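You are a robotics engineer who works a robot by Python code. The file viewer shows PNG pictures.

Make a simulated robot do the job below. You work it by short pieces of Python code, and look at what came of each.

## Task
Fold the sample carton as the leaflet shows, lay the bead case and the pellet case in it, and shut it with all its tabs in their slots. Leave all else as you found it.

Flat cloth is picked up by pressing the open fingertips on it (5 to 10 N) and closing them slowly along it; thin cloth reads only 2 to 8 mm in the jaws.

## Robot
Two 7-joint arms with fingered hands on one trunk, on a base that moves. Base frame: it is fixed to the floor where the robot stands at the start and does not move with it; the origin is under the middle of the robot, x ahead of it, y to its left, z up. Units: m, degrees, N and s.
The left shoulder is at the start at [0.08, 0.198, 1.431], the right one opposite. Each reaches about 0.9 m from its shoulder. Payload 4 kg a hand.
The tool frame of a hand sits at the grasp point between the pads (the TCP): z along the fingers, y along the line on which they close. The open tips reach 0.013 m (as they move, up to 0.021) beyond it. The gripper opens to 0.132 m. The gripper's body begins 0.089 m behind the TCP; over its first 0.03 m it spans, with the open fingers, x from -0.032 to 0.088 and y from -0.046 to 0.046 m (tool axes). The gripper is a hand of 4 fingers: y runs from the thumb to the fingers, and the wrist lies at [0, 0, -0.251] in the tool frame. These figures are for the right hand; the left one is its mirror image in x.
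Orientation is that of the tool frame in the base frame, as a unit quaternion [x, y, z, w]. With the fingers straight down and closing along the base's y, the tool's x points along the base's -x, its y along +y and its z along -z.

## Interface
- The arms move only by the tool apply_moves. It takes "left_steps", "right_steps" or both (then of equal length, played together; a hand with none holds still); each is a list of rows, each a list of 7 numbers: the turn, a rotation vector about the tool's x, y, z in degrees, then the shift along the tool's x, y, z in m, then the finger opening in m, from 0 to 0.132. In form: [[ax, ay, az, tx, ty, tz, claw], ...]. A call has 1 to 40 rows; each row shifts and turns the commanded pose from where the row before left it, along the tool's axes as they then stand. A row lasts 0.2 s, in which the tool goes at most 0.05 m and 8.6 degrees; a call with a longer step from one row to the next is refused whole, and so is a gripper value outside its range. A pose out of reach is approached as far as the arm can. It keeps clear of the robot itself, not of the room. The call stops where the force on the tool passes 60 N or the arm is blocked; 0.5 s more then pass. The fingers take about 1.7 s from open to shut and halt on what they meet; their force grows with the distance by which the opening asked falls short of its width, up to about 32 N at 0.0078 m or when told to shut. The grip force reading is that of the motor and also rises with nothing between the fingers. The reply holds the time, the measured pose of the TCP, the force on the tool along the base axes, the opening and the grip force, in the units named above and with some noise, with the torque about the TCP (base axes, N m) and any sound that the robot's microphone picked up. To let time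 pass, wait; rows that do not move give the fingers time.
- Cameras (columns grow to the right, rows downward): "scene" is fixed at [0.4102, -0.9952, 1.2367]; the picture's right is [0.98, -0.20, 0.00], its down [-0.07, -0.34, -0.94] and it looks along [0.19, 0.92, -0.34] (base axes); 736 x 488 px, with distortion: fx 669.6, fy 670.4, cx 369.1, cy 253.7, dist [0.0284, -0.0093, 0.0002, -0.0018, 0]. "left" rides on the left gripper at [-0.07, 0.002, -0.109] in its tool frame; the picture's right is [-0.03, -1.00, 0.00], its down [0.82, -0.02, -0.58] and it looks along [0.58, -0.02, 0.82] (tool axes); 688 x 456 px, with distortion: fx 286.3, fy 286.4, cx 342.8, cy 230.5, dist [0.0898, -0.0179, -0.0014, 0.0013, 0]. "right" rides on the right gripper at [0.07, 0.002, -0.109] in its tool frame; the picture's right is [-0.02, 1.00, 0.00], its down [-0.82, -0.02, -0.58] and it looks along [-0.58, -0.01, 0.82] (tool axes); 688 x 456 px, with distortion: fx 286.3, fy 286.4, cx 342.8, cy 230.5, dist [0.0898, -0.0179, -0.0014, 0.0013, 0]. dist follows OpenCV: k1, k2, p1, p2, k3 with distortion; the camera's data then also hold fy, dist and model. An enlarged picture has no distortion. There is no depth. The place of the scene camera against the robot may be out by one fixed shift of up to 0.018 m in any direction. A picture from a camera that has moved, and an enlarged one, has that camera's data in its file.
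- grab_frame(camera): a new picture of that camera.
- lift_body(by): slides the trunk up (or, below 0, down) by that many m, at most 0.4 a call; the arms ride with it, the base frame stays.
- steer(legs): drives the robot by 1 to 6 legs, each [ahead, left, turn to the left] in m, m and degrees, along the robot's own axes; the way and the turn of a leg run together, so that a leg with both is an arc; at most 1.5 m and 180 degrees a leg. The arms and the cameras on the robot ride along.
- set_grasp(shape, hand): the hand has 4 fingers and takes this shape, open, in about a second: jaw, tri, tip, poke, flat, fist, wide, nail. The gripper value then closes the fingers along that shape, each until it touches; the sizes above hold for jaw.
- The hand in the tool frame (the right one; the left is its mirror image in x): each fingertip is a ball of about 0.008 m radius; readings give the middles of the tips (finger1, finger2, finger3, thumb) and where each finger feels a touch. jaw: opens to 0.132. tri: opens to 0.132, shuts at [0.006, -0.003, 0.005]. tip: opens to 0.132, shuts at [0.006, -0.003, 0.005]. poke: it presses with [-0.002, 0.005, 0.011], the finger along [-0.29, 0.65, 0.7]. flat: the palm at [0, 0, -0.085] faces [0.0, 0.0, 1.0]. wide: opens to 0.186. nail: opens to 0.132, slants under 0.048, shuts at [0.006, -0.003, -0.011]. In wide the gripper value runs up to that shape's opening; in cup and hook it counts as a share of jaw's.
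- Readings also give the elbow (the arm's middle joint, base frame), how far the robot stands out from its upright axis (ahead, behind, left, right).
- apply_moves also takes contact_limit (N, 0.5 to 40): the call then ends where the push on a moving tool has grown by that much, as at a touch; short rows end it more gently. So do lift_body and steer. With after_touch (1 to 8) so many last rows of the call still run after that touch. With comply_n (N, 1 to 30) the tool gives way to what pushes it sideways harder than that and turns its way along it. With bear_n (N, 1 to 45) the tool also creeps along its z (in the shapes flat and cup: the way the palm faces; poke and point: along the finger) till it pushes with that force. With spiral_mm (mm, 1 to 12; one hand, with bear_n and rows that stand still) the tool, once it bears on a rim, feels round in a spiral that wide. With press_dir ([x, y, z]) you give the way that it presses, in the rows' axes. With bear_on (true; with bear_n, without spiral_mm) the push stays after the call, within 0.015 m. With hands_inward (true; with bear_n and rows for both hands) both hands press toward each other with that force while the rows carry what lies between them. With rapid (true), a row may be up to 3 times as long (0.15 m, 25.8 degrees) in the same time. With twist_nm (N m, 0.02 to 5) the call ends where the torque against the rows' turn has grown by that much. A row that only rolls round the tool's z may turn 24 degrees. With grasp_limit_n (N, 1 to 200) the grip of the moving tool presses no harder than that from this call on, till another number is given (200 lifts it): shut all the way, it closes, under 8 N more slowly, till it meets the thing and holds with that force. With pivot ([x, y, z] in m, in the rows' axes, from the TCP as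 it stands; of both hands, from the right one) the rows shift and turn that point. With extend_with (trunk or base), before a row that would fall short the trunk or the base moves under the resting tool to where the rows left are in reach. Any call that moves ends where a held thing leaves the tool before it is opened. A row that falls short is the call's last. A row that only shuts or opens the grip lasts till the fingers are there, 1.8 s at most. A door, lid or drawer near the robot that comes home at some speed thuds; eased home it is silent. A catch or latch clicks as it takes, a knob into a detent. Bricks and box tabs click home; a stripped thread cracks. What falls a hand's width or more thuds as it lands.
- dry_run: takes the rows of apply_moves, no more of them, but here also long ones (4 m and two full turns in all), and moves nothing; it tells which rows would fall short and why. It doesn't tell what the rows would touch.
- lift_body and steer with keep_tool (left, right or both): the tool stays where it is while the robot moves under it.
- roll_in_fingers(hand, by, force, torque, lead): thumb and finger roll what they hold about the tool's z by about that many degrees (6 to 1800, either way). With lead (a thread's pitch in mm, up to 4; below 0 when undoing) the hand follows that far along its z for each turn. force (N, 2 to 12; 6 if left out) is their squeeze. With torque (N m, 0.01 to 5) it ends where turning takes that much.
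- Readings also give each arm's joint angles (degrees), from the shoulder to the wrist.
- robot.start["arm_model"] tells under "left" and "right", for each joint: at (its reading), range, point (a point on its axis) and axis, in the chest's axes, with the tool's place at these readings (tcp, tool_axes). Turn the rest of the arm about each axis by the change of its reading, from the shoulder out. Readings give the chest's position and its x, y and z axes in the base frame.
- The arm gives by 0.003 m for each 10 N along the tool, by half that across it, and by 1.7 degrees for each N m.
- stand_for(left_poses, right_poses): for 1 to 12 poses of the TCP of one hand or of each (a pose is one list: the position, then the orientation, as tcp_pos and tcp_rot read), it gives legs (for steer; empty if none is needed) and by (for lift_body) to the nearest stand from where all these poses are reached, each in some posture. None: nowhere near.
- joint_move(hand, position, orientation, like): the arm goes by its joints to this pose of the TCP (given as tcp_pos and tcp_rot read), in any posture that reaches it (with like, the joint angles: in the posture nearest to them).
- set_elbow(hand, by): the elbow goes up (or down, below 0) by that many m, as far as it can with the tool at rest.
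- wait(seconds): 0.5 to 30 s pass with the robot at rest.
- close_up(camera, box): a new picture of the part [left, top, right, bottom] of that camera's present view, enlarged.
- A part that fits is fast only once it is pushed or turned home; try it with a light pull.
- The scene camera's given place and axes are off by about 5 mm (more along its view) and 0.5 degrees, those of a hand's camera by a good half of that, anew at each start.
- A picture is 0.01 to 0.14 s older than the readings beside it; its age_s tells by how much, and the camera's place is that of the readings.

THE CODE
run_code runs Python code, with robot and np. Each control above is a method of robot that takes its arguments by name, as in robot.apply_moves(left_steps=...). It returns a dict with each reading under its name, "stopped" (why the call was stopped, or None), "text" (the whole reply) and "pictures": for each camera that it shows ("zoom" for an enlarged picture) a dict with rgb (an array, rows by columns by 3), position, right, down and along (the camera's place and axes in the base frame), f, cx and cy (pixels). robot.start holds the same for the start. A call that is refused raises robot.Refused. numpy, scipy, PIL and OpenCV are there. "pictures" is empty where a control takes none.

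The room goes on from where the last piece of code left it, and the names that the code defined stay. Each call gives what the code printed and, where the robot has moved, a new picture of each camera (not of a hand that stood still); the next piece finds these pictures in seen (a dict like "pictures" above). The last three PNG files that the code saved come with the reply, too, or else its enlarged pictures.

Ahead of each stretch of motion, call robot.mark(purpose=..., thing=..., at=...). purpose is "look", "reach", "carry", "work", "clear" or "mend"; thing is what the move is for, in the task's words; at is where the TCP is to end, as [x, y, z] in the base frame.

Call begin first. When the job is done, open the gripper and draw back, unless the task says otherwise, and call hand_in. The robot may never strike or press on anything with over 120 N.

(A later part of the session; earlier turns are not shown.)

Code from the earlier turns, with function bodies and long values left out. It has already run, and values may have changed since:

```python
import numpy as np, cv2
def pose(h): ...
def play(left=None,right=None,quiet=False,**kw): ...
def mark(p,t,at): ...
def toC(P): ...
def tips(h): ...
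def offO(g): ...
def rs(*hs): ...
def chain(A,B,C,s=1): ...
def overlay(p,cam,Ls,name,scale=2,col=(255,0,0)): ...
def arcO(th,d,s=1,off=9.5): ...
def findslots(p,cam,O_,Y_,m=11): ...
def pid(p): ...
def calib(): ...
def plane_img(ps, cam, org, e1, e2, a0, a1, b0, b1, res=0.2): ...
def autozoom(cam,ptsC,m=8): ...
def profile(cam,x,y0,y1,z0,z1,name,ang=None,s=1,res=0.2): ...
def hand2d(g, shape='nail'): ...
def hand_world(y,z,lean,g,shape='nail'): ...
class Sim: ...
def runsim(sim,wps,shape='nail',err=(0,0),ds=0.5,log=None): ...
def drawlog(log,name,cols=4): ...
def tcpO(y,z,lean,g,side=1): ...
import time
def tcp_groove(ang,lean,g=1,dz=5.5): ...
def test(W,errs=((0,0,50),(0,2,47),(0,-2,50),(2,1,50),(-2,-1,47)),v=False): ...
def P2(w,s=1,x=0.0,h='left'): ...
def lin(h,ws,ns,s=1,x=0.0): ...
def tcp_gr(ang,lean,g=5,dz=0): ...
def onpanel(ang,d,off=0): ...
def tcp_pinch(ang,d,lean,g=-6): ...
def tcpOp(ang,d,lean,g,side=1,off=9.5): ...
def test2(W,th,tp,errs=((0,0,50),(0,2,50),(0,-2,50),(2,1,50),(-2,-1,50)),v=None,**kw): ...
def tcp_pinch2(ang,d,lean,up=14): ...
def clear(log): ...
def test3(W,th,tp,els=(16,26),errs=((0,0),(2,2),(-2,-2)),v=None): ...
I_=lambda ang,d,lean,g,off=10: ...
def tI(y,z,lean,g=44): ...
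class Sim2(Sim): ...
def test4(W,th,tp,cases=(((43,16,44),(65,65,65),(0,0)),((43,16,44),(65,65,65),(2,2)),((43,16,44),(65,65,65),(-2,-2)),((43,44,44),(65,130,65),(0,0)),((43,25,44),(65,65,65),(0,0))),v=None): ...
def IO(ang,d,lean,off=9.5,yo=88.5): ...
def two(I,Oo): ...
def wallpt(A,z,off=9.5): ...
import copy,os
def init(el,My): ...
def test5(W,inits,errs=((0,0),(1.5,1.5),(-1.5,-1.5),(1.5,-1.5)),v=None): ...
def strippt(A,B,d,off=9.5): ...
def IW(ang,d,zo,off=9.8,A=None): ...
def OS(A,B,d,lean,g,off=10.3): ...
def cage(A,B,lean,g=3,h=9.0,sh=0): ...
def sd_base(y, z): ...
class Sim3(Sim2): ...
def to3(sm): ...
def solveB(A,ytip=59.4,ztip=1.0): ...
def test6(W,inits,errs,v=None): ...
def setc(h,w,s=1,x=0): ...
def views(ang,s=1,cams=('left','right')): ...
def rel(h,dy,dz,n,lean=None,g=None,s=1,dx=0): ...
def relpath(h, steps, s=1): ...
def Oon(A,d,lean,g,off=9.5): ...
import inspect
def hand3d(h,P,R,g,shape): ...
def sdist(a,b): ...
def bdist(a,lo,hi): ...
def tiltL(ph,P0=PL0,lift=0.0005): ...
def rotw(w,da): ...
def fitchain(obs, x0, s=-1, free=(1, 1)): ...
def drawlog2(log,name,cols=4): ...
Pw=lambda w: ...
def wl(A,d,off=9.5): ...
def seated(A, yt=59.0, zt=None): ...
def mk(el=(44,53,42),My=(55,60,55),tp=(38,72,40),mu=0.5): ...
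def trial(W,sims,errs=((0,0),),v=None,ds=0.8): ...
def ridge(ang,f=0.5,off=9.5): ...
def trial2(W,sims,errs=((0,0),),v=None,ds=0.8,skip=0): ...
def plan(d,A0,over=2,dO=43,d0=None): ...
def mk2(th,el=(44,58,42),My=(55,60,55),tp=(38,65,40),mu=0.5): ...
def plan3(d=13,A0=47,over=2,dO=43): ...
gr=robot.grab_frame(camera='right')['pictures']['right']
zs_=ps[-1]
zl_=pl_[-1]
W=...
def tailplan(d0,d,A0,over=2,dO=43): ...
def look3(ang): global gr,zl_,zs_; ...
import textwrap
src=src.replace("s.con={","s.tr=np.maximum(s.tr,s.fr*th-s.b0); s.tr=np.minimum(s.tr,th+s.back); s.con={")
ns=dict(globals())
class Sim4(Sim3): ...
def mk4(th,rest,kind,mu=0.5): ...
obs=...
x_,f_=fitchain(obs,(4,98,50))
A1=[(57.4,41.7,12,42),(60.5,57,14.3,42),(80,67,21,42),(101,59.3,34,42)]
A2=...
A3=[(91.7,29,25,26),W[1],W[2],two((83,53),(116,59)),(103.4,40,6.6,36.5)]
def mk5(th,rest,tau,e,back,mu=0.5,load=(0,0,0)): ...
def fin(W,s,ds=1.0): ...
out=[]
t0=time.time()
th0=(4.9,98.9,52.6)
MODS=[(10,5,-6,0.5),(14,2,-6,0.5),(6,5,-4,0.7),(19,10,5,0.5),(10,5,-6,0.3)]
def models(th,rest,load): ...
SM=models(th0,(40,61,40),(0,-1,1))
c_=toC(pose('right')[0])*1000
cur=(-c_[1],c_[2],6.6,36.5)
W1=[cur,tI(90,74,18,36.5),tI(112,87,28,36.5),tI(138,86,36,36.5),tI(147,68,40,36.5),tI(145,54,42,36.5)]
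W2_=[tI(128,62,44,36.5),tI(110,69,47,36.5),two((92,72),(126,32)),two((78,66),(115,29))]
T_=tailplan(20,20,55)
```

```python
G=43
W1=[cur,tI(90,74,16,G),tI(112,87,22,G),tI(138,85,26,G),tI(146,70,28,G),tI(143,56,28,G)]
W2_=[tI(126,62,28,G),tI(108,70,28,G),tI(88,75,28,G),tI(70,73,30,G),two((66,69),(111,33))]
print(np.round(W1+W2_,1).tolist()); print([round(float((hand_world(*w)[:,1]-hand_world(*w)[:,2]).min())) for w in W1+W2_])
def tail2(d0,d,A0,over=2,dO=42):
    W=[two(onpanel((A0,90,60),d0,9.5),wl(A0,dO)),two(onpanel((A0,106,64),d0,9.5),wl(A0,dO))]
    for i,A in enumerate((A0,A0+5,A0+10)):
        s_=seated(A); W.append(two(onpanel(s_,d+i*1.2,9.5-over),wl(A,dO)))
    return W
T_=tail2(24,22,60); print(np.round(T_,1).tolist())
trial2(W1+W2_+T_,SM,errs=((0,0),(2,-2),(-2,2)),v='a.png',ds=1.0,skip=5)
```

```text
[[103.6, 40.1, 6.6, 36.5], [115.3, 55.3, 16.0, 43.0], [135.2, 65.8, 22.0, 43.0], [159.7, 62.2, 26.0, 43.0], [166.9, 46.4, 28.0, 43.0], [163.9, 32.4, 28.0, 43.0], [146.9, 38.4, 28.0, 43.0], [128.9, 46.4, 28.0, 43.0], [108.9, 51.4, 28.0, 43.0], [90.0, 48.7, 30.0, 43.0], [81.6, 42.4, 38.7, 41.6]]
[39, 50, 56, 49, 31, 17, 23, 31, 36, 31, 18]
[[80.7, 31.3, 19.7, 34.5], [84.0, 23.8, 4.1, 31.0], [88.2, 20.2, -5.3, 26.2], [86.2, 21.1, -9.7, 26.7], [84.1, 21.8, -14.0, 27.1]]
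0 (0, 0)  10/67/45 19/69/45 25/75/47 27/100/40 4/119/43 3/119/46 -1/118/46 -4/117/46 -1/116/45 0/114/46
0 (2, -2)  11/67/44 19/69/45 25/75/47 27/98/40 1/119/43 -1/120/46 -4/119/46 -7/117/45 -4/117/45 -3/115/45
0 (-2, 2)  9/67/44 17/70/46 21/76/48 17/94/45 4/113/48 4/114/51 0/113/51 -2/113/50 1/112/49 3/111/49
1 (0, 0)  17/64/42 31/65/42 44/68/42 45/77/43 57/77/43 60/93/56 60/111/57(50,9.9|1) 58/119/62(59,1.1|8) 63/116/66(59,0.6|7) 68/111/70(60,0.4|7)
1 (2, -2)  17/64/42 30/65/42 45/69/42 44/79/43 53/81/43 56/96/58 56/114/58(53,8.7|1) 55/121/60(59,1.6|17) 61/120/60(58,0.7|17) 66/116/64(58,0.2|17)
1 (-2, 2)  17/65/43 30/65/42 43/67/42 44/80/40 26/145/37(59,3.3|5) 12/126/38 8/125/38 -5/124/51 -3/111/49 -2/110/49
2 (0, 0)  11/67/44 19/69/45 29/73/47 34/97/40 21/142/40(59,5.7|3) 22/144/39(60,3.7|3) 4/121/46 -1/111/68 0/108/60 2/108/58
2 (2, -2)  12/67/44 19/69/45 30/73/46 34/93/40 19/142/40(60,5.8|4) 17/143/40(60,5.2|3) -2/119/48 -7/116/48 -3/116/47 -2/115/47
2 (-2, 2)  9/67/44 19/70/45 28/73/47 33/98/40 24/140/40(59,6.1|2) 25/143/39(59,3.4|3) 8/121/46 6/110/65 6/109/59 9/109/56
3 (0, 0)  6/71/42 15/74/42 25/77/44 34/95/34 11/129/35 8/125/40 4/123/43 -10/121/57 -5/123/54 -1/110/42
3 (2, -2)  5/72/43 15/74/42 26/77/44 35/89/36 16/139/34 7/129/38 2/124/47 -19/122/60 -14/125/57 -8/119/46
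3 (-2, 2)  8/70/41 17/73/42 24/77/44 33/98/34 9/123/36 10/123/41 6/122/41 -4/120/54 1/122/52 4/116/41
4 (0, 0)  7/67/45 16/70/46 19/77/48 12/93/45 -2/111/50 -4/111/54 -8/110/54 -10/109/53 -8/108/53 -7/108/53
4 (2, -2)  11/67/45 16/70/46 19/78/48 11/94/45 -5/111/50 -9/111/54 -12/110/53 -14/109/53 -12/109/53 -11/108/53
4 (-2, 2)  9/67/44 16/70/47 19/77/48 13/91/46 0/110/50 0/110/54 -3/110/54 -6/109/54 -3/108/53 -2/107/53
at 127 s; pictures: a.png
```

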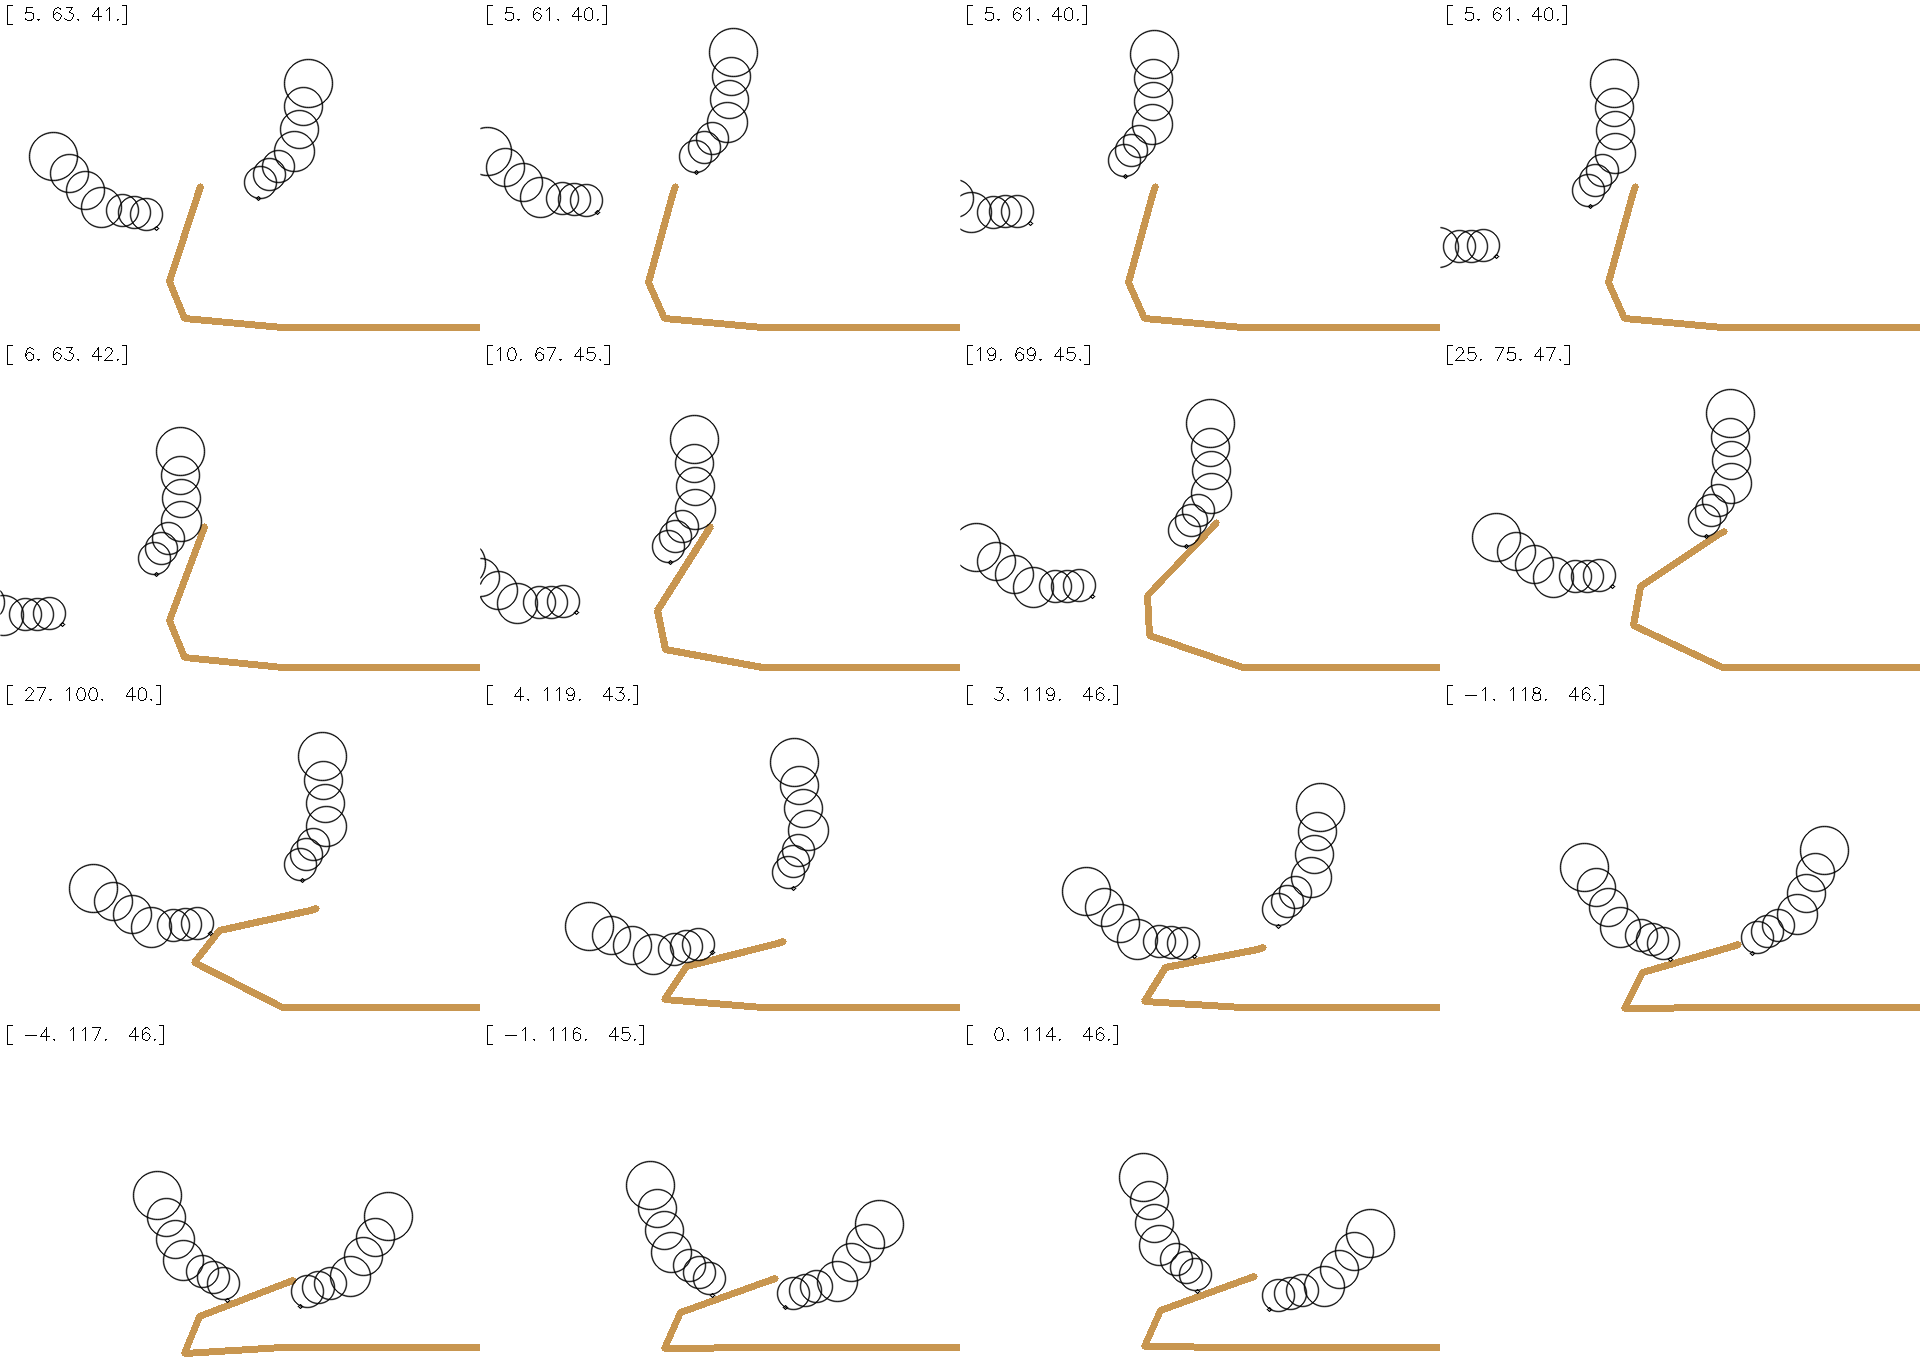

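```python
def grip(ang,s,d,oI=9.5,oO=9.5): return two(onpanel(ang,d,oI),strippt(ang[0],ang[1],s,oO))
def planL(s=13,d=28,B=100,C=52,Atop=60,sq=1.5):
    W=[cur,two((90,50),(140,34)),two(onpanel((5,B,C),d+2,9.5),strippt(5,B,s,12.5))]
    W+=[grip((A,B,C),s,d,9.5+k,9.5-sq) for A,k in((6,0),(20,0.5),(35,1),(50,1),(Atop,1))]
    return W
W=planL(); print(np.round(W,1).tolist()); print([round(float((hand_world(*w)[:,1]-hand_world(*w)[:,2]).min())) for w in W])
I0=onpanel((60,100,52),28,9.5)
W2_=[two(I0+[2,0],(106,58)),two(I0+[6,0],(121,46)),two(I0+[7,-1],(120,33)),two(onpanel((56,104,58),26,9.5),wl(56,42))]
print(I0,np.round(W2_,1).tolist())
trial2(W+W2_,SM,errs=((0,0),(2,-2),(-2,2),(2,2),(-2,-2)),v='a.png',ds=1.0,skip=1)
```

```text
[[103.6, 40.1, 6.6, 36.5], [111.6, 31.5, 17.7, 36.5], [111.7, 24.3, 32.4, 28.8], [109.3, 24.4, 36.6, 23.9], [102.7, 31.3, 23.3, 24.0], [94.0, 36.7, 9.0, 24.2], [84.4, 39.4, -6.0, 24.2], [77.7, 39.8, -16.0, 24.2]]
[39, 26, 9, 7, 24, 36, 39, 37]
[55.9266 43.9944] [[85.0, 40.4, -16.2, 34.1], [91.8, 34.0, -1.9, 43.1], [89.6, 27.2, 9.9, 41.9], [83.7, 24.9, 10.9, 34.0]]
0 (0, 0)  -13/102/53 -14/102/53 -5/104/52 -5/84/37 10/83/37 20/83/37 16/69/43 -2/70/45 -19/84/45 -21/101/38
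0 (2, -2)  -18/102/54 -19/102/54 -9/104/53 -8/80/46 6/83/39 16/84/40 13/69/45 -5/68/47 -21/81/48 -25/98/42
0 (-2, 2)  -7/101/52 -9/105/48 -1/103/51 0/85/33 15/83/34 25/82/34 21/69/40 2/71/42 -14/87/40 -16/105/31
0 (2, 2)  -9/100/51 -10/100/51 -1/102/50 0/103/52 9/80/38 19/79/39 16/65/44 -2/66/46 -18/79/47 -21/96/40
0 (-2, -2)  -15/102/57 -16/103/56 -7/104/55 -4/88/35 12/87/35 23/87/35 18/73/41 -1/74/43 -18/90/41 -20/108/32
1 (0, 0)  -7/102/53 -10/104/50 -4/103/52 3/104/53 13/85/53 24/85/53 14/82/50 -5/83/51 -20/96/53 -17/109/53
1 (2, -2)  -13/102/54 -14/102/54 -6/103/54 -2/105/55 10/86/54 20/86/54 10/82/51 -8/83/51 -22/94/54 -21/108/54
1 (-2, 2)  -1/101/52 1/114/41 15/112/40 31/111/40 34/106/42 34/108/43 30/108/45 27/109/47 22/131/40 6/125/41
1 (2, 2)  1/99/51 1/102/47 14/101/47 29/101/48 43/102/48 53/102/48 47/102/51 44/105/51 46/105/53 55/104/57
1 (-2, -2)  -10/103/55 -15/105/54 -10/104/56 0/89/54 17/88/54 27/88/54 16/85/51 -4/86/52 -19/100/54 -17/113/54
2 (0, 0)  -22/97/61 -22/97/61 -8/99/59 8/99/58 13/83/36 23/83/36 19/68/43 0/69/45 -17/85/42 -19/105/32
2 (2, -2)  -26/98/62 -27/98/62 -13/99/60 3/100/59 16/101/60 18/84/39 15/68/45 -3/67/47 -20/82/46 -23/100/38
2 (-2, 2)  -17/97/60 -18/97/60 -4/98/58 12/98/56 16/83/33 26/82/33 22/68/40 3/70/42 -14/88/38 -16/108/26
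2 (2, 2)  -21/96/59 -22/96/59 -8/97/57 6/98/56 17/99/57 19/86/53 12/78/50 -6/79/52 -20/89/58 -17/99/60
2 (-2, -2)  -22/98/63 -23/98/63 -8/100/61 9/99/59 12/93/55 12/92/55 4/83/55 -16/84/57 -31/92/63 -28/101/66
3 (0, 0)  -1/107/45 -1/111/39 13/111/37 29/111/37 44/111/37 54/111/36 40/109/45 36/110/46 21/133/34 7/131/38
3 (2, -2)  -5/107/45 -6/108/45 9/110/43 9/110/45 10/112/47 14/93/45 4/93/37 -2/91/37 -15/103/43 -11/116/46
3 (-2, 2)  0/106/44 1/114/34 16/112/34 31/110/34 46/108/36 37/107/43 33/108/45 30/109/46 24/133/34 9/129/38
3 (2, 2)  0/105/43 0/105/43 11/106/41 12/107/43 13/109/45 12/96/40 5/90/37 3/86/36 -9/99/43 -5/113/46
3 (-2, -2)  -4/109/47 -2/119/34 13/120/34 30/121/34 46/120/34 56/120/34 43/111/44 39/112/45 16/137/34 3/132/39
4 (0, 0)  -3/102/52 -2/110/41 12/110/40 27/110/40 43/110/40 53/110/40 41/105/49 38/106/51 16/126/40 -5/118/46
4 (2, -2)  -8/103/52 -9/106/47 -3/104/52 -1/105/54 5/82/42 15/82/42 12/69/47 -6/68/49 -22/80/50 -26/97/44
4 (-2, 2)  2/101/51 3/115/40 18/112/40 33/110/40 46/108/40 38/103/47 34/104/49 31/106/50 19/127/40 -2/117/46
4 (2, 2)  1/100/50 1/102/46 14/102/46 25/103/45 20/103/51 18/78/41 15/64/46 -3/65/47 -19/79/48 -22/96/42
4 (-2, -2)  -5/104/54 -3/119/40 10/119/40 7/109/48 12/78/37 22/78/37 19/63/43 1/63/45 -17/78/45 -20/96/39
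at 127 s; pictures: a.png
```

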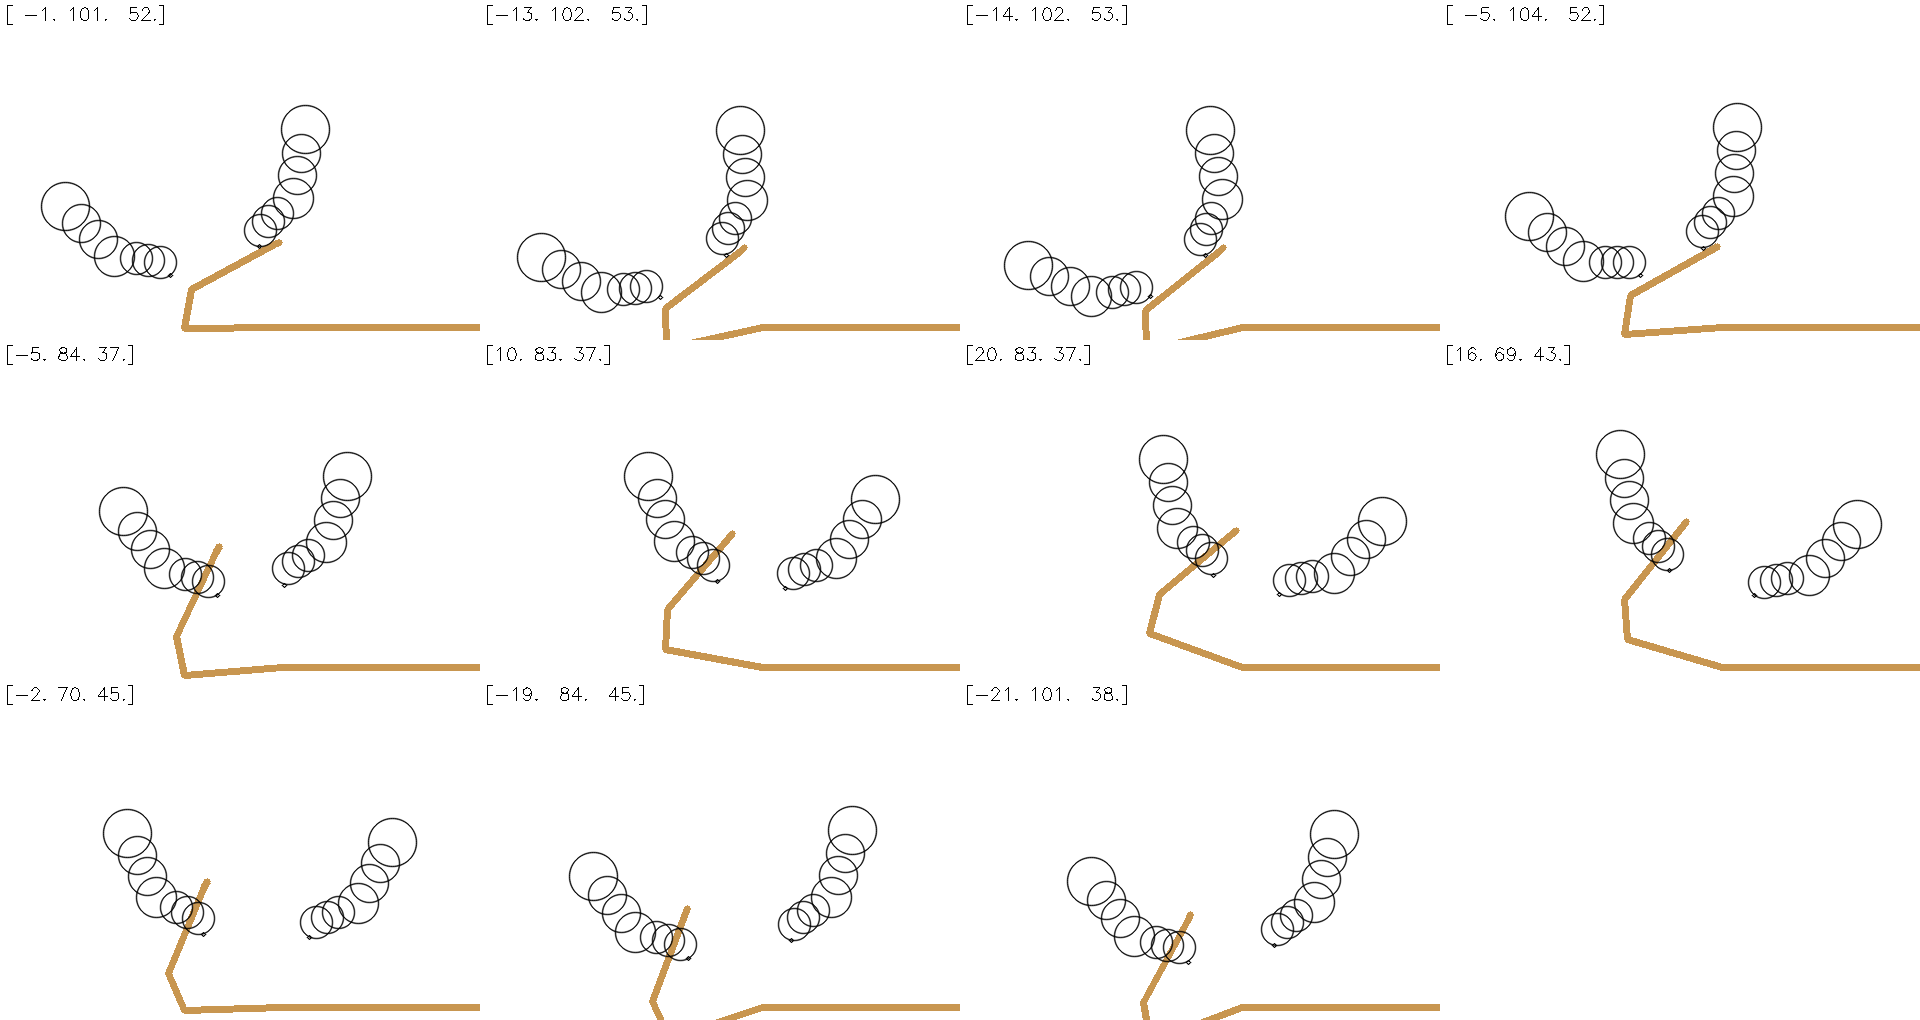

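```python
src2=src.replace("+5*np.sum((th-s.th)**2)","+150*np.sum((th-s.th)**2)+2e4*min(th[0],0)**2").replace("np.nonzero(d<4)","np.nonzero(d<7)")
ns=dict(globals()); exec(src2,ns); Sim4.step=ns['step']
SM=models(th0,(40,61,40),(0,-1,1))
def planL(s=15,Atop=74,dI=22):
    W=[cur,two((87,59),(139,40)),two((91,60),(139,22)),two((91,61),strippt(4,101,s,9.5))]
    W+=[two(onpanel((16,96,48),40,12),strippt(17,100,s,9.5)),two(onpanel((32,92,42),32,13),strippt(34,94,s,9.5)),two(onpanel((50,86,42),dI+3,13),strippt(52,88,s,9.5)),
        two(onpanel((Atop-1,84,46),dI,9.5),strippt(Atop+1,84,s,9.5))]
    return W
W=planL(); print(np.round(W,1).tolist()); print([round(float((hand_world(*w)[:,1]-hand_world(*w)[:,2]).min())) for w in W])
I0=onpanel((73,84,46),22,9.5)
W2_=[two(I0+[0,-2],(96,66)),two(I0+[3,-3],(112,54)),two(I0+[6,-4],(116,38)),two(onpanel((62,98,58),22,9.5),wl(62,42))]
print(I0,np.round(W2_,1).tolist())
trial2(W+W2_,SM,errs=((0,0),(2,-2),(-2,2),(2,2),(-2,-2)),v='a.png',ds=1.0,skip=1)
```

```text
[[103.6, 40.1, 6.6, 36.5], [109.2, 39.2, 20.1, 39.4], [108.2, 32.4, 38.4, 45.2], [104.6, 33.4, 42.9, 41.5], [100.7, 36.5, 30.5, 33.2], [94.8, 45.6, 26.1, 24.5], [84.5, 51.4, 16.9, 17.7], [68.4, 49.0, -12.6, 14.9]]
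[39, 32, 7, 5, 21, 36, 49, 48]
[50.9531 56.3223] [[76.2, 49.5, -14.5, 30.5], [83.1, 42.7, -0.7, 42.1], [83.9, 34.5, 13.6, 44.8], [81.0, 29.1, 13.6, 32.4]]
0 (0, 0)  4/94/49 6/103/45 19/104/42 37/98/41 54/92/40 74/91/40 63/91/44 62/93/46 61/95/47 62/100/55
0 (2, -2)  4/95/49 6/97/46 18/100/42 36/98/41 55/95/40 76/96/40 64/95/44 62/97/46 61/99/47 59/106/52
0 (-2, 2)  6/93/48 8/108/44 21/107/42 39/98/40 53/91/40 60/89/41 57/90/45 55/91/46 58/92/47 65/97/54
0 (2, 2)  5/92/48 6/94/46 18/94/45 35/88/41 50/86/40 68/88/41 59/90/45 57/92/47 56/93/48 61/97/58
0 (-2, -2)  4/96/49 5/114/44 18/117/42 37/112/40 55/104/40 74/100/40 63/93/44 61/95/46 60/97/47 63/101/55
1 (0, 0)  5/93/50 6/102/48 19/104/44 36/99/42 44/98/41 43/95/44 43/96/46 41/96/49 30/120/43 31/147/32(58,2.8|18)
1 (2, -2)  5/94/50 6/96/49 19/98/45 37/97/42 54/95/41 76/96/40 68/96/42 67/99/44 66/101/44 64/112/45
1 (-2, 2)  6/92/49 8/108/47 21/107/44 32/101/41 30/89/42 31/90/43 26/81/41 12/85/45 0/97/54 2/111/53
1 (2, 2)  5/90/50 6/93/48 19/93/46 34/89/42 46/90/41 45/92/45 45/94/45 43/94/48 35/104/44 34/142/38(58,2.5|19)
1 (-2, -2)  5/96/50 7/103/47 21/103/44 40/95/41 59/85/41 81/92/50 69/89/49 68/92/50 67/94/51 65/104/51
2 (0, 0)  3/92/52 4/103/46 17/104/42 35/99/40 54/92/40 75/89/41 65/90/46 64/92/48 63/94/49 62/100/56
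2 (2, -2)  0/92/53 2/98/48 14/101/43 32/99/41 51/97/40 73/97/40 63/94/46 61/96/48 60/97/49 59/104/55
2 (-2, 2)  7/91/51 8/108/45 21/107/42 40/97/40 58/86/40 75/84/42 66/86/46 65/88/48 64/90/49 65/94/58
2 (2, 2)  3/90/51 5/95/47 17/94/45 35/88/41 53/82/40 69/86/44 62/88/47 61/90/49 60/92/50 61/96/60
2 (-2, -2)  3/94/53 4/114/45 17/116/42 36/111/40 55/104/40 78/98/40 66/92/45 64/94/48 63/95/49 63/101/56
3 (0, 0)  5/101/40 7/104/37 20/105/34 31/101/34 21/98/37 22/97/38 17/90/36 14/90/37 0/104/45 3/118/47
3 (2, -2)  4/101/40 6/101/39 11/104/39 26/103/34 17/100/38 17/100/39 12/92/36 9/91/37 0/105/45 2/120/46
3 (-2, 2)  5/100/40 7/109/36 20/107/34 31/102/34 18/93/36 21/96/39 16/90/36 14/90/37 0/102/45 4/115/48
3 (2, 2)  5/99/38 7/98/38 8/101/40 9/99/38 9/93/37 12/97/40 5/92/37 4/89/37 0/99/43 3/113/47
3 (-2, -2)  4/102/41 6/115/36 18/117/34 37/112/34 54/104/34 44/101/38 43/102/40 41/103/41 27/139/34 13/135/36
4 (0, 0)  6/94/48 7/102/45 20/103/42 38/98/41 51/94/40 53/93/43 51/93/46 49/95/47 35/120/41 30/145/35(58,2.8|16)
4 (2, -2)  5/95/48 7/96/46 20/99/43 38/97/41 55/94/40 76/96/40 61/95/45 57/97/47 55/98/48 58/103/56
4 (-2, 2)  6/93/48 8/108/44 21/107/42 35/100/40 29/89/43 30/88/45 23/82/43 15/85/46 0/97/54 0/108/56
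4 (2, 2)  6/92/48 8/93/45 18/94/45 32/91/41 34/87/42 35/92/49 34/93/50 32/94/53 22/115/43 14/125/43
4 (-2, -2)  6/96/49 8/103/44 22/102/42 41/94/40 59/84/43 81/93/46 68/89/49 63/91/51 62/93/52 63/99/58
at 127 s; pictures: a.png
```

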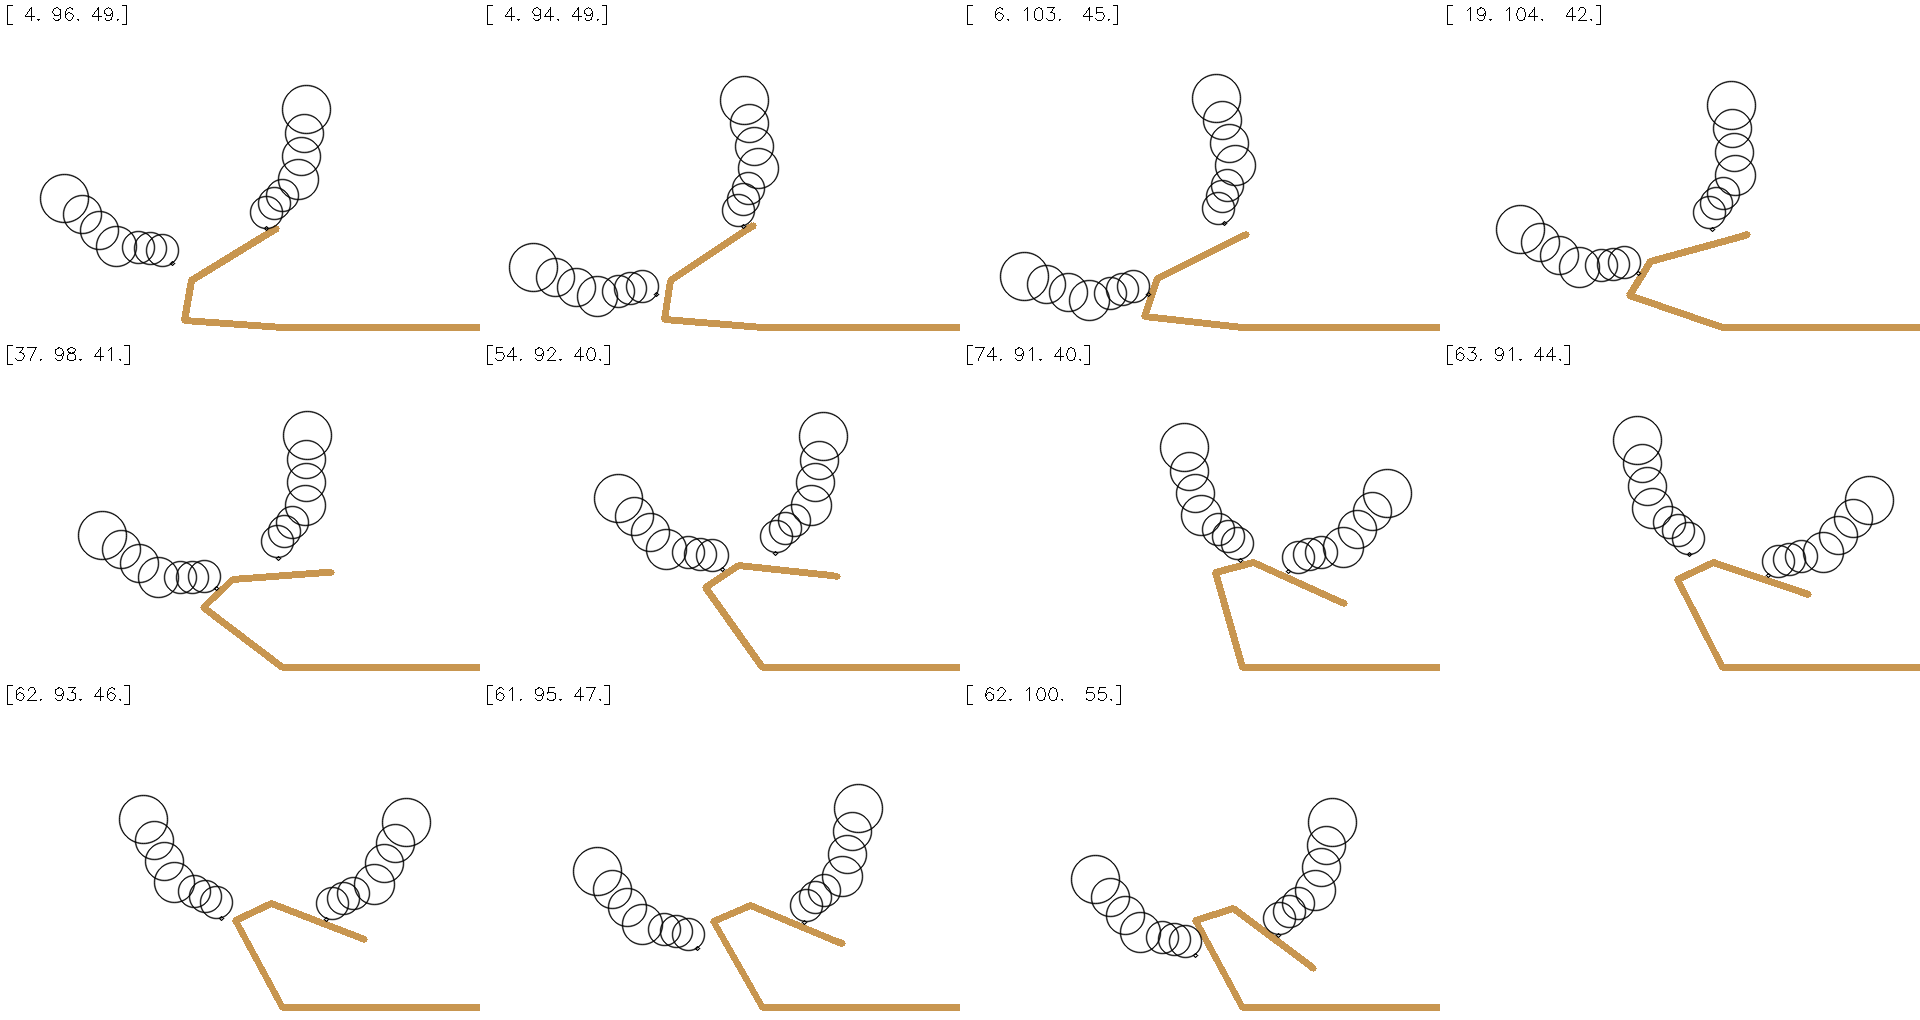

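```python
def planL(s=14,dI=18):
    W=[cur,two((87,59),(139,40)),two((93,61),(139,22)),two((93,62),strippt(4,95,s,10))]
    W+=[two(onpanel((16,94,48),39,12),strippt(17,97,s,10)),two(onpanel((32,96,42),30,13),strippt(34,99,s,10)),two(onpanel((50,99,42),dI+3,13),strippt(52,101,s,10)),
        two(onpanel((66,104,44),dI,9.5),strippt(67,103,s,10))]
    return W
W=planL(); print(np.round(W,1).tolist()); print([round(float((hand_world(*w)[:,1]-hand_world(*w)[:,2]).min())) for w in W])
I0=onpanel((66,104,44),18,9.5)
W2_=[two(I0+[-1,-2],(96,62)),two(I0+[0,-3],(115,52)),two(I0+[2,-4],(118,36)),two(onpanel((60,108,56),20,9.5),wl(60,42))]
T_=[two(onpanel(seated(A),20+i*1.2,7.5),wl(A,42)) for i,A in enumerate((58,63,68))]
print(I0,np.round(W2_+T_,1).tolist())
trial2(W+W2_+T_,SM,errs=((0,0),(1.5,-1.5),(-1.5,1.5),(1.5,1.5),(-1.5,-1.5)),v='a.png',ds=1.0,skip=3)
```

```text
[[103.6, 40.1, 6.6, 36.5], [109.2, 39.2, 20.1, 39.4], [108.9, 33.1, 40.3, 44.3], [106.6, 33.3, 44.4, 43.6], [102.5, 36.9, 32.8, 33.6], [94.9, 43.5, 22.8, 23.5], [84.8, 45.8, 5.0, 15.1], [76.8, 43.1, -22.7, 13.4]]
[39, 32, 6, 3, 20, 37, 46, 38]
[58.9989 47.5471] [[81.4, 43.7, -23.4, 25.4], [88.5, 37.4, -7.6, 40.5], [88.1, 28.9, 7.5, 41.5], [83.7, 26.2, 9.9, 30.0], [89.1, 20.4, -1.9, 25.2], [87.0, 21.4, -6.2, 25.7], [84.9, 22.2, -10.5, 26.1]]
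0 (0, 0)  19/98/42 37/101/41 56/103/40 67/107/45 57/104/48 56/105/50 55/106/51 60/106/59 56/121/61(59,1.2|7) 61/117/64(59,0.7|7) 66/113/68(59,0.5|7)
0 (1.5, -1.5)  18/95/45 37/101/41 55/107/40 68/113/42 57/108/47 53/108/49 52/110/50 57/110/57 53/124/58(59,1.3|11) 58/120/61(59,0.7|11) 63/116/65(59,0.5|10)
0 (-1.5, 1.5)  19/101/42 38/101/41 56/100/40 65/102/45 56/101/48 56/102/50 56/103/51 62/103/60 60/118/63(59,1.0|4) 65/114/66(59,0.7|5) 70/110/71(59,0.5|5)
0 (1.5, 1.5)  17/92/46 35/93/41 53/95/40 58/102/46 50/101/50 50/103/51 50/103/54 59/102/63 55/119/62(60,1.8|9) 60/118/63(59,0.8|8) 65/114/67(59,0.5|9)
0 (-1.5, -1.5)  18/108/42 38/112/41 57/113/40 71/114/40(39,11.2|5) 60/107/46 56/107/48 55/108/49 60/109/55 57/121/60(59,1.0|6) 62/117/64(59,0.6|8) 68/112/69(59,0.4|7)
1 (0, 0)  19/97/45 37/100/42 56/103/41 65/107/43 62/107/44 61/109/44 61/111/44 60/114/46 57/125/49(54,3.6|18) 61/123/49(53,3.1|19) 66/117/55(53,2.8|21)
1 (1.5, -1.5)  19/93/48 37/99/43 56/107/41 69/114/42(41,11.6|4) 59/111/43 57/112/44 57/114/44 57/116/47 53/127/53(58,0.8|14) 58/123/57(58,0.4|17) 63/119/61(59,0.2|16)
1 (-1.5, 1.5)  19/101/44 37/101/42 56/100/41 63/103/43 60/104/44 60/106/44 60/108/44 62/110/49 60/120/53(54,3.7|17) 63/119/56(55,1.9|18) 68/114/61(55,1.8|16)
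1 (1.5, 1.5)  19/90/48 37/91/43 55/94/43 56/102/45 54/104/46 54/107/46 54/109/46 59/109/53 56/122/59(59,1.1|8) 60/119/62(59,0.6|9) 65/115/66(59,0.4|10)
1 (-1.5, -1.5)  18/108/44 37/112/42 57/113/41 71/113/40(40,11.2|5) 61/109/42 58/111/43 58/112/44 60/113/48 57/124/50(54,3.5|19) 62/121/52(53,3.0|19) 67/115/58(53,2.7|20)
2 (0, 0)  16/100/43 35/102/41 53/104/40 66/106/45 58/103/49 56/103/52 55/104/54 60/103/63 56/119/62(60,1.5|8) 61/117/64(59,0.8|7) 66/113/68(59,0.5|7)
2 (1.5, -1.5)  14/97/44 32/102/41 51/107/40 64/111/42 55/106/49 53/106/52 52/107/54 57/105/63 53/121/61(60,1.9|12) 58/120/62(59,0.9|11) 63/116/65(60,0.5|10)
2 (-1.5, 1.5)  19/102/42 37/101/40 56/100/40 67/102/47 59/100/50 58/101/52 57/102/54 62/100/63 60/118/63(59,1.1|5) 65/114/67(59,0.7|4) 70/110/71(59,0.5|4)
2 (1.5, 1.5)  17/92/46 35/93/41 53/95/40 60/101/48 53/101/51 52/101/54 52/102/56 59/99/68 55/113/70(61,3.3|10) 60/112/70(60,2.5|10) 65/112/69(60,1.1|9)
2 (-1.5, -1.5)  15/108/42 35/111/41 54/112/40 68/113/40 59/105/47 56/105/50 55/106/52 60/105/60 57/120/61(59,1.2|6) 63/116/65(59,0.7|6) 68/111/70(60,0.5|6)
3 (0, 0)  14/102/37 32/103/34 48/105/34 44/107/41 42/108/43 42/109/44 31/121/37 30/148/30(57,2.9|17) 27/148/31(58,4.2|14) 32/147/31(57,2.8|14) 36/145/32(57,2.6|15)
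3 (1.5, -1.5)  7/102/40 14/103/37 12/105/42 14/111/46 14/112/47 9/101/39 0/107/42 0/121/44 2/119/61 7/120/60 10/120/59
3 (-1.5, 1.5)  20/103/34 37/102/34 38/101/35 34/106/42 35/107/43 34/109/44 27/118/37 33/147/31(57,2.7|17) 29/147/32(57,3.7|14) 34/146/32(57,2.8|14) 38/143/34(57,2.7|15)
3 (1.5, 1.5)  7/100/40 11/100/39 12/103/42 10/100/39 5/95/37 4/88/36 0/101/44 3/116/45 0/101/75 2/105/71 3/102/63
3 (-1.5, -1.5)  19/110/34 38/113/34 58/114/34 72/115/34 58/109/41 56/110/43 56/111/44 60/113/49 57/125/49(54,3.5|18) 62/122/49(52,3.0|20) 67/116/56(52,2.7|21)
4 (0, 0)  20/98/42 39/100/41 57/102/40 63/106/43 52/103/49 49/104/51 52/104/54 60/105/60 56/120/61(59,1.4|8) 61/117/64(59,0.8|8) 66/113/68(59,0.5|8)
4 (1.5, -1.5)  18/95/45 36/101/41 55/107/40 62/110/42 50/106/48 46/107/50 36/112/47 25/145/37(59,3.2|16) 21/144/38(59,4.6|12) 26/144/37(59,3.2|12) 31/145/35(58,2.7|13)
4 (-1.5, 1.5)  20/101/42 39/100/41 57/99/40 63/102/44 53/100/49 51/101/51 52/101/54 62/102/60 60/118/63(59,1.1|5) 65/114/67(59,0.7|5) 70/110/71(59,0.5|5)
4 (1.5, 1.5)  16/92/46 34/94/41 52/96/40 53/102/46 46/101/50 46/102/53 40/102/55 30/140/41(59,3.1|16) 25/139/40(59,7.1|13) 30/139/40(58,5.7|13) 35/139/40(58,4.0|13)
4 (-1.5, -1.5)  19/109/42 34/111/41 41/107/41 36/104/49 36/105/49 37/106/51 19/132/42 5/126/45 2/123/56 5/123/56 6/123/56
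at 127 s; pictures: a.png
```

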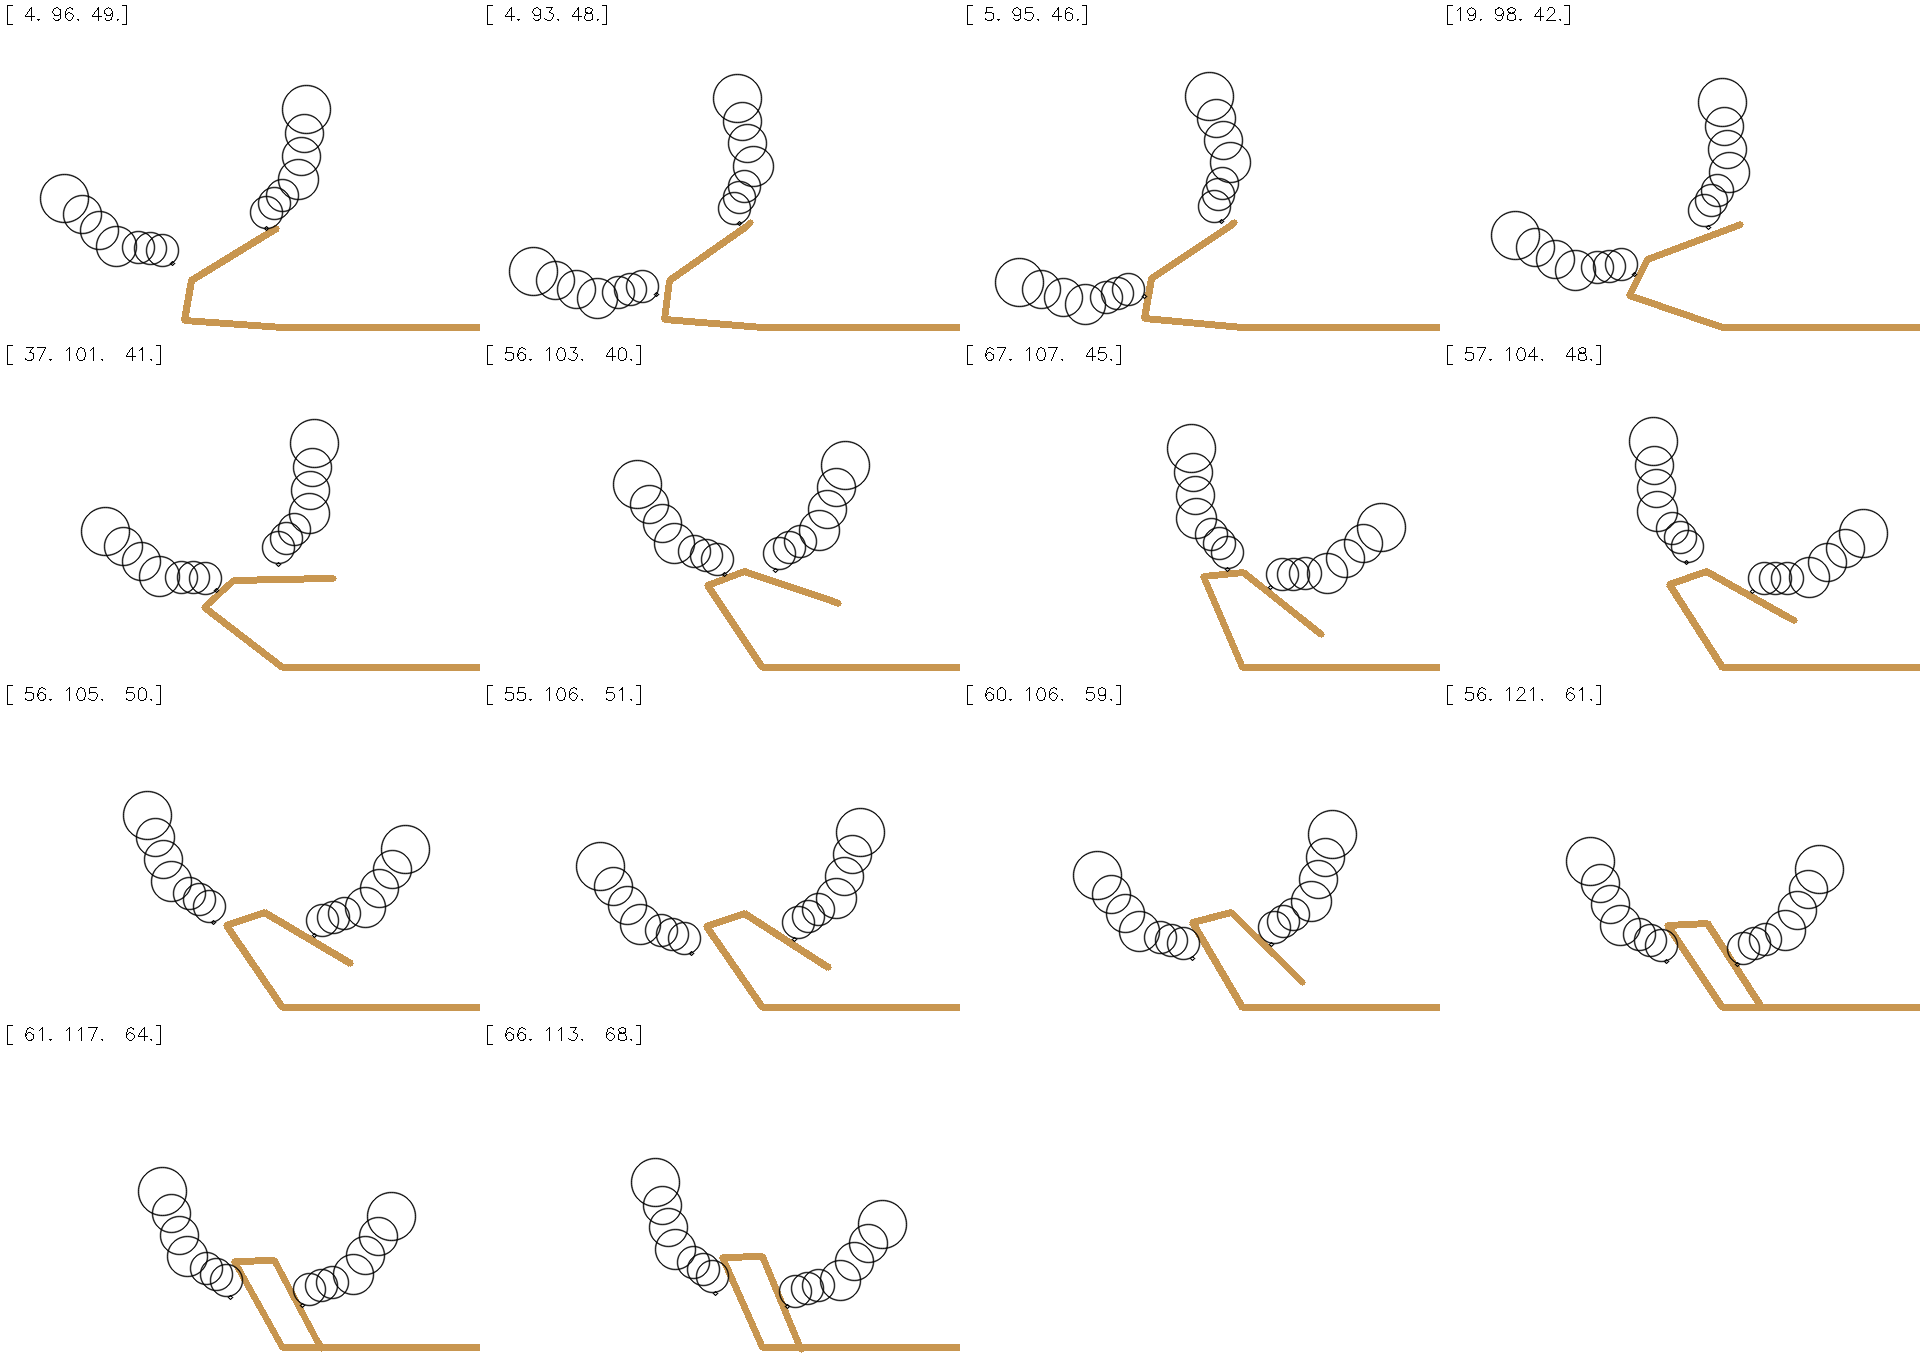

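```python
rs('right')
Wa_=[two((87,60),(139,41)),two((94,62),(140,25))]
Wa_=[(*w[:3],42.5) for w in Wa_]; print(np.round(Wa_,1))
pr=lin('right',Wa_,[4,4],-1)
mark('mend','right side wall of the carton',pr[-1][0])
r=play(right=pr)
print(tips('right').round(1))
look3((4,93,48))
```

```text
[[109.2  40.2  20.1  42.5]
 [110.1  34.9  38.8  42.5]]
t 129.6 stopped: None
right [ 0.5966 -0.0001  0.8935] err [-1.3  0.2 -1.4] [-0.1 -0.1 -0. ] F [-0.1, 0.2, -0.3] T [0.0, -0.01, 0.02] w 0.0423 gf 0.0 q [-5.9, -12.3, 50.2, 47.7, 70.6, -102.4, -58.8]
  > left_still pressing with: 20
  > left_touch: [[-0.0233, 0.0668, 0.0128], -, -, [-0.0226, -0.0673, 0.0123]]
  > right joints allow a turn about the tool's z of: [240.0, -120.0]
[[ -19.9  -93.9   59.8]
 [  16.3  -94.    59.4]
 [  17.2 -138.9   23.8]
 [ -19.6 -139.8   24.1]]
at 130 s; pictures: scene, right, a.png, b.png, c.png
```

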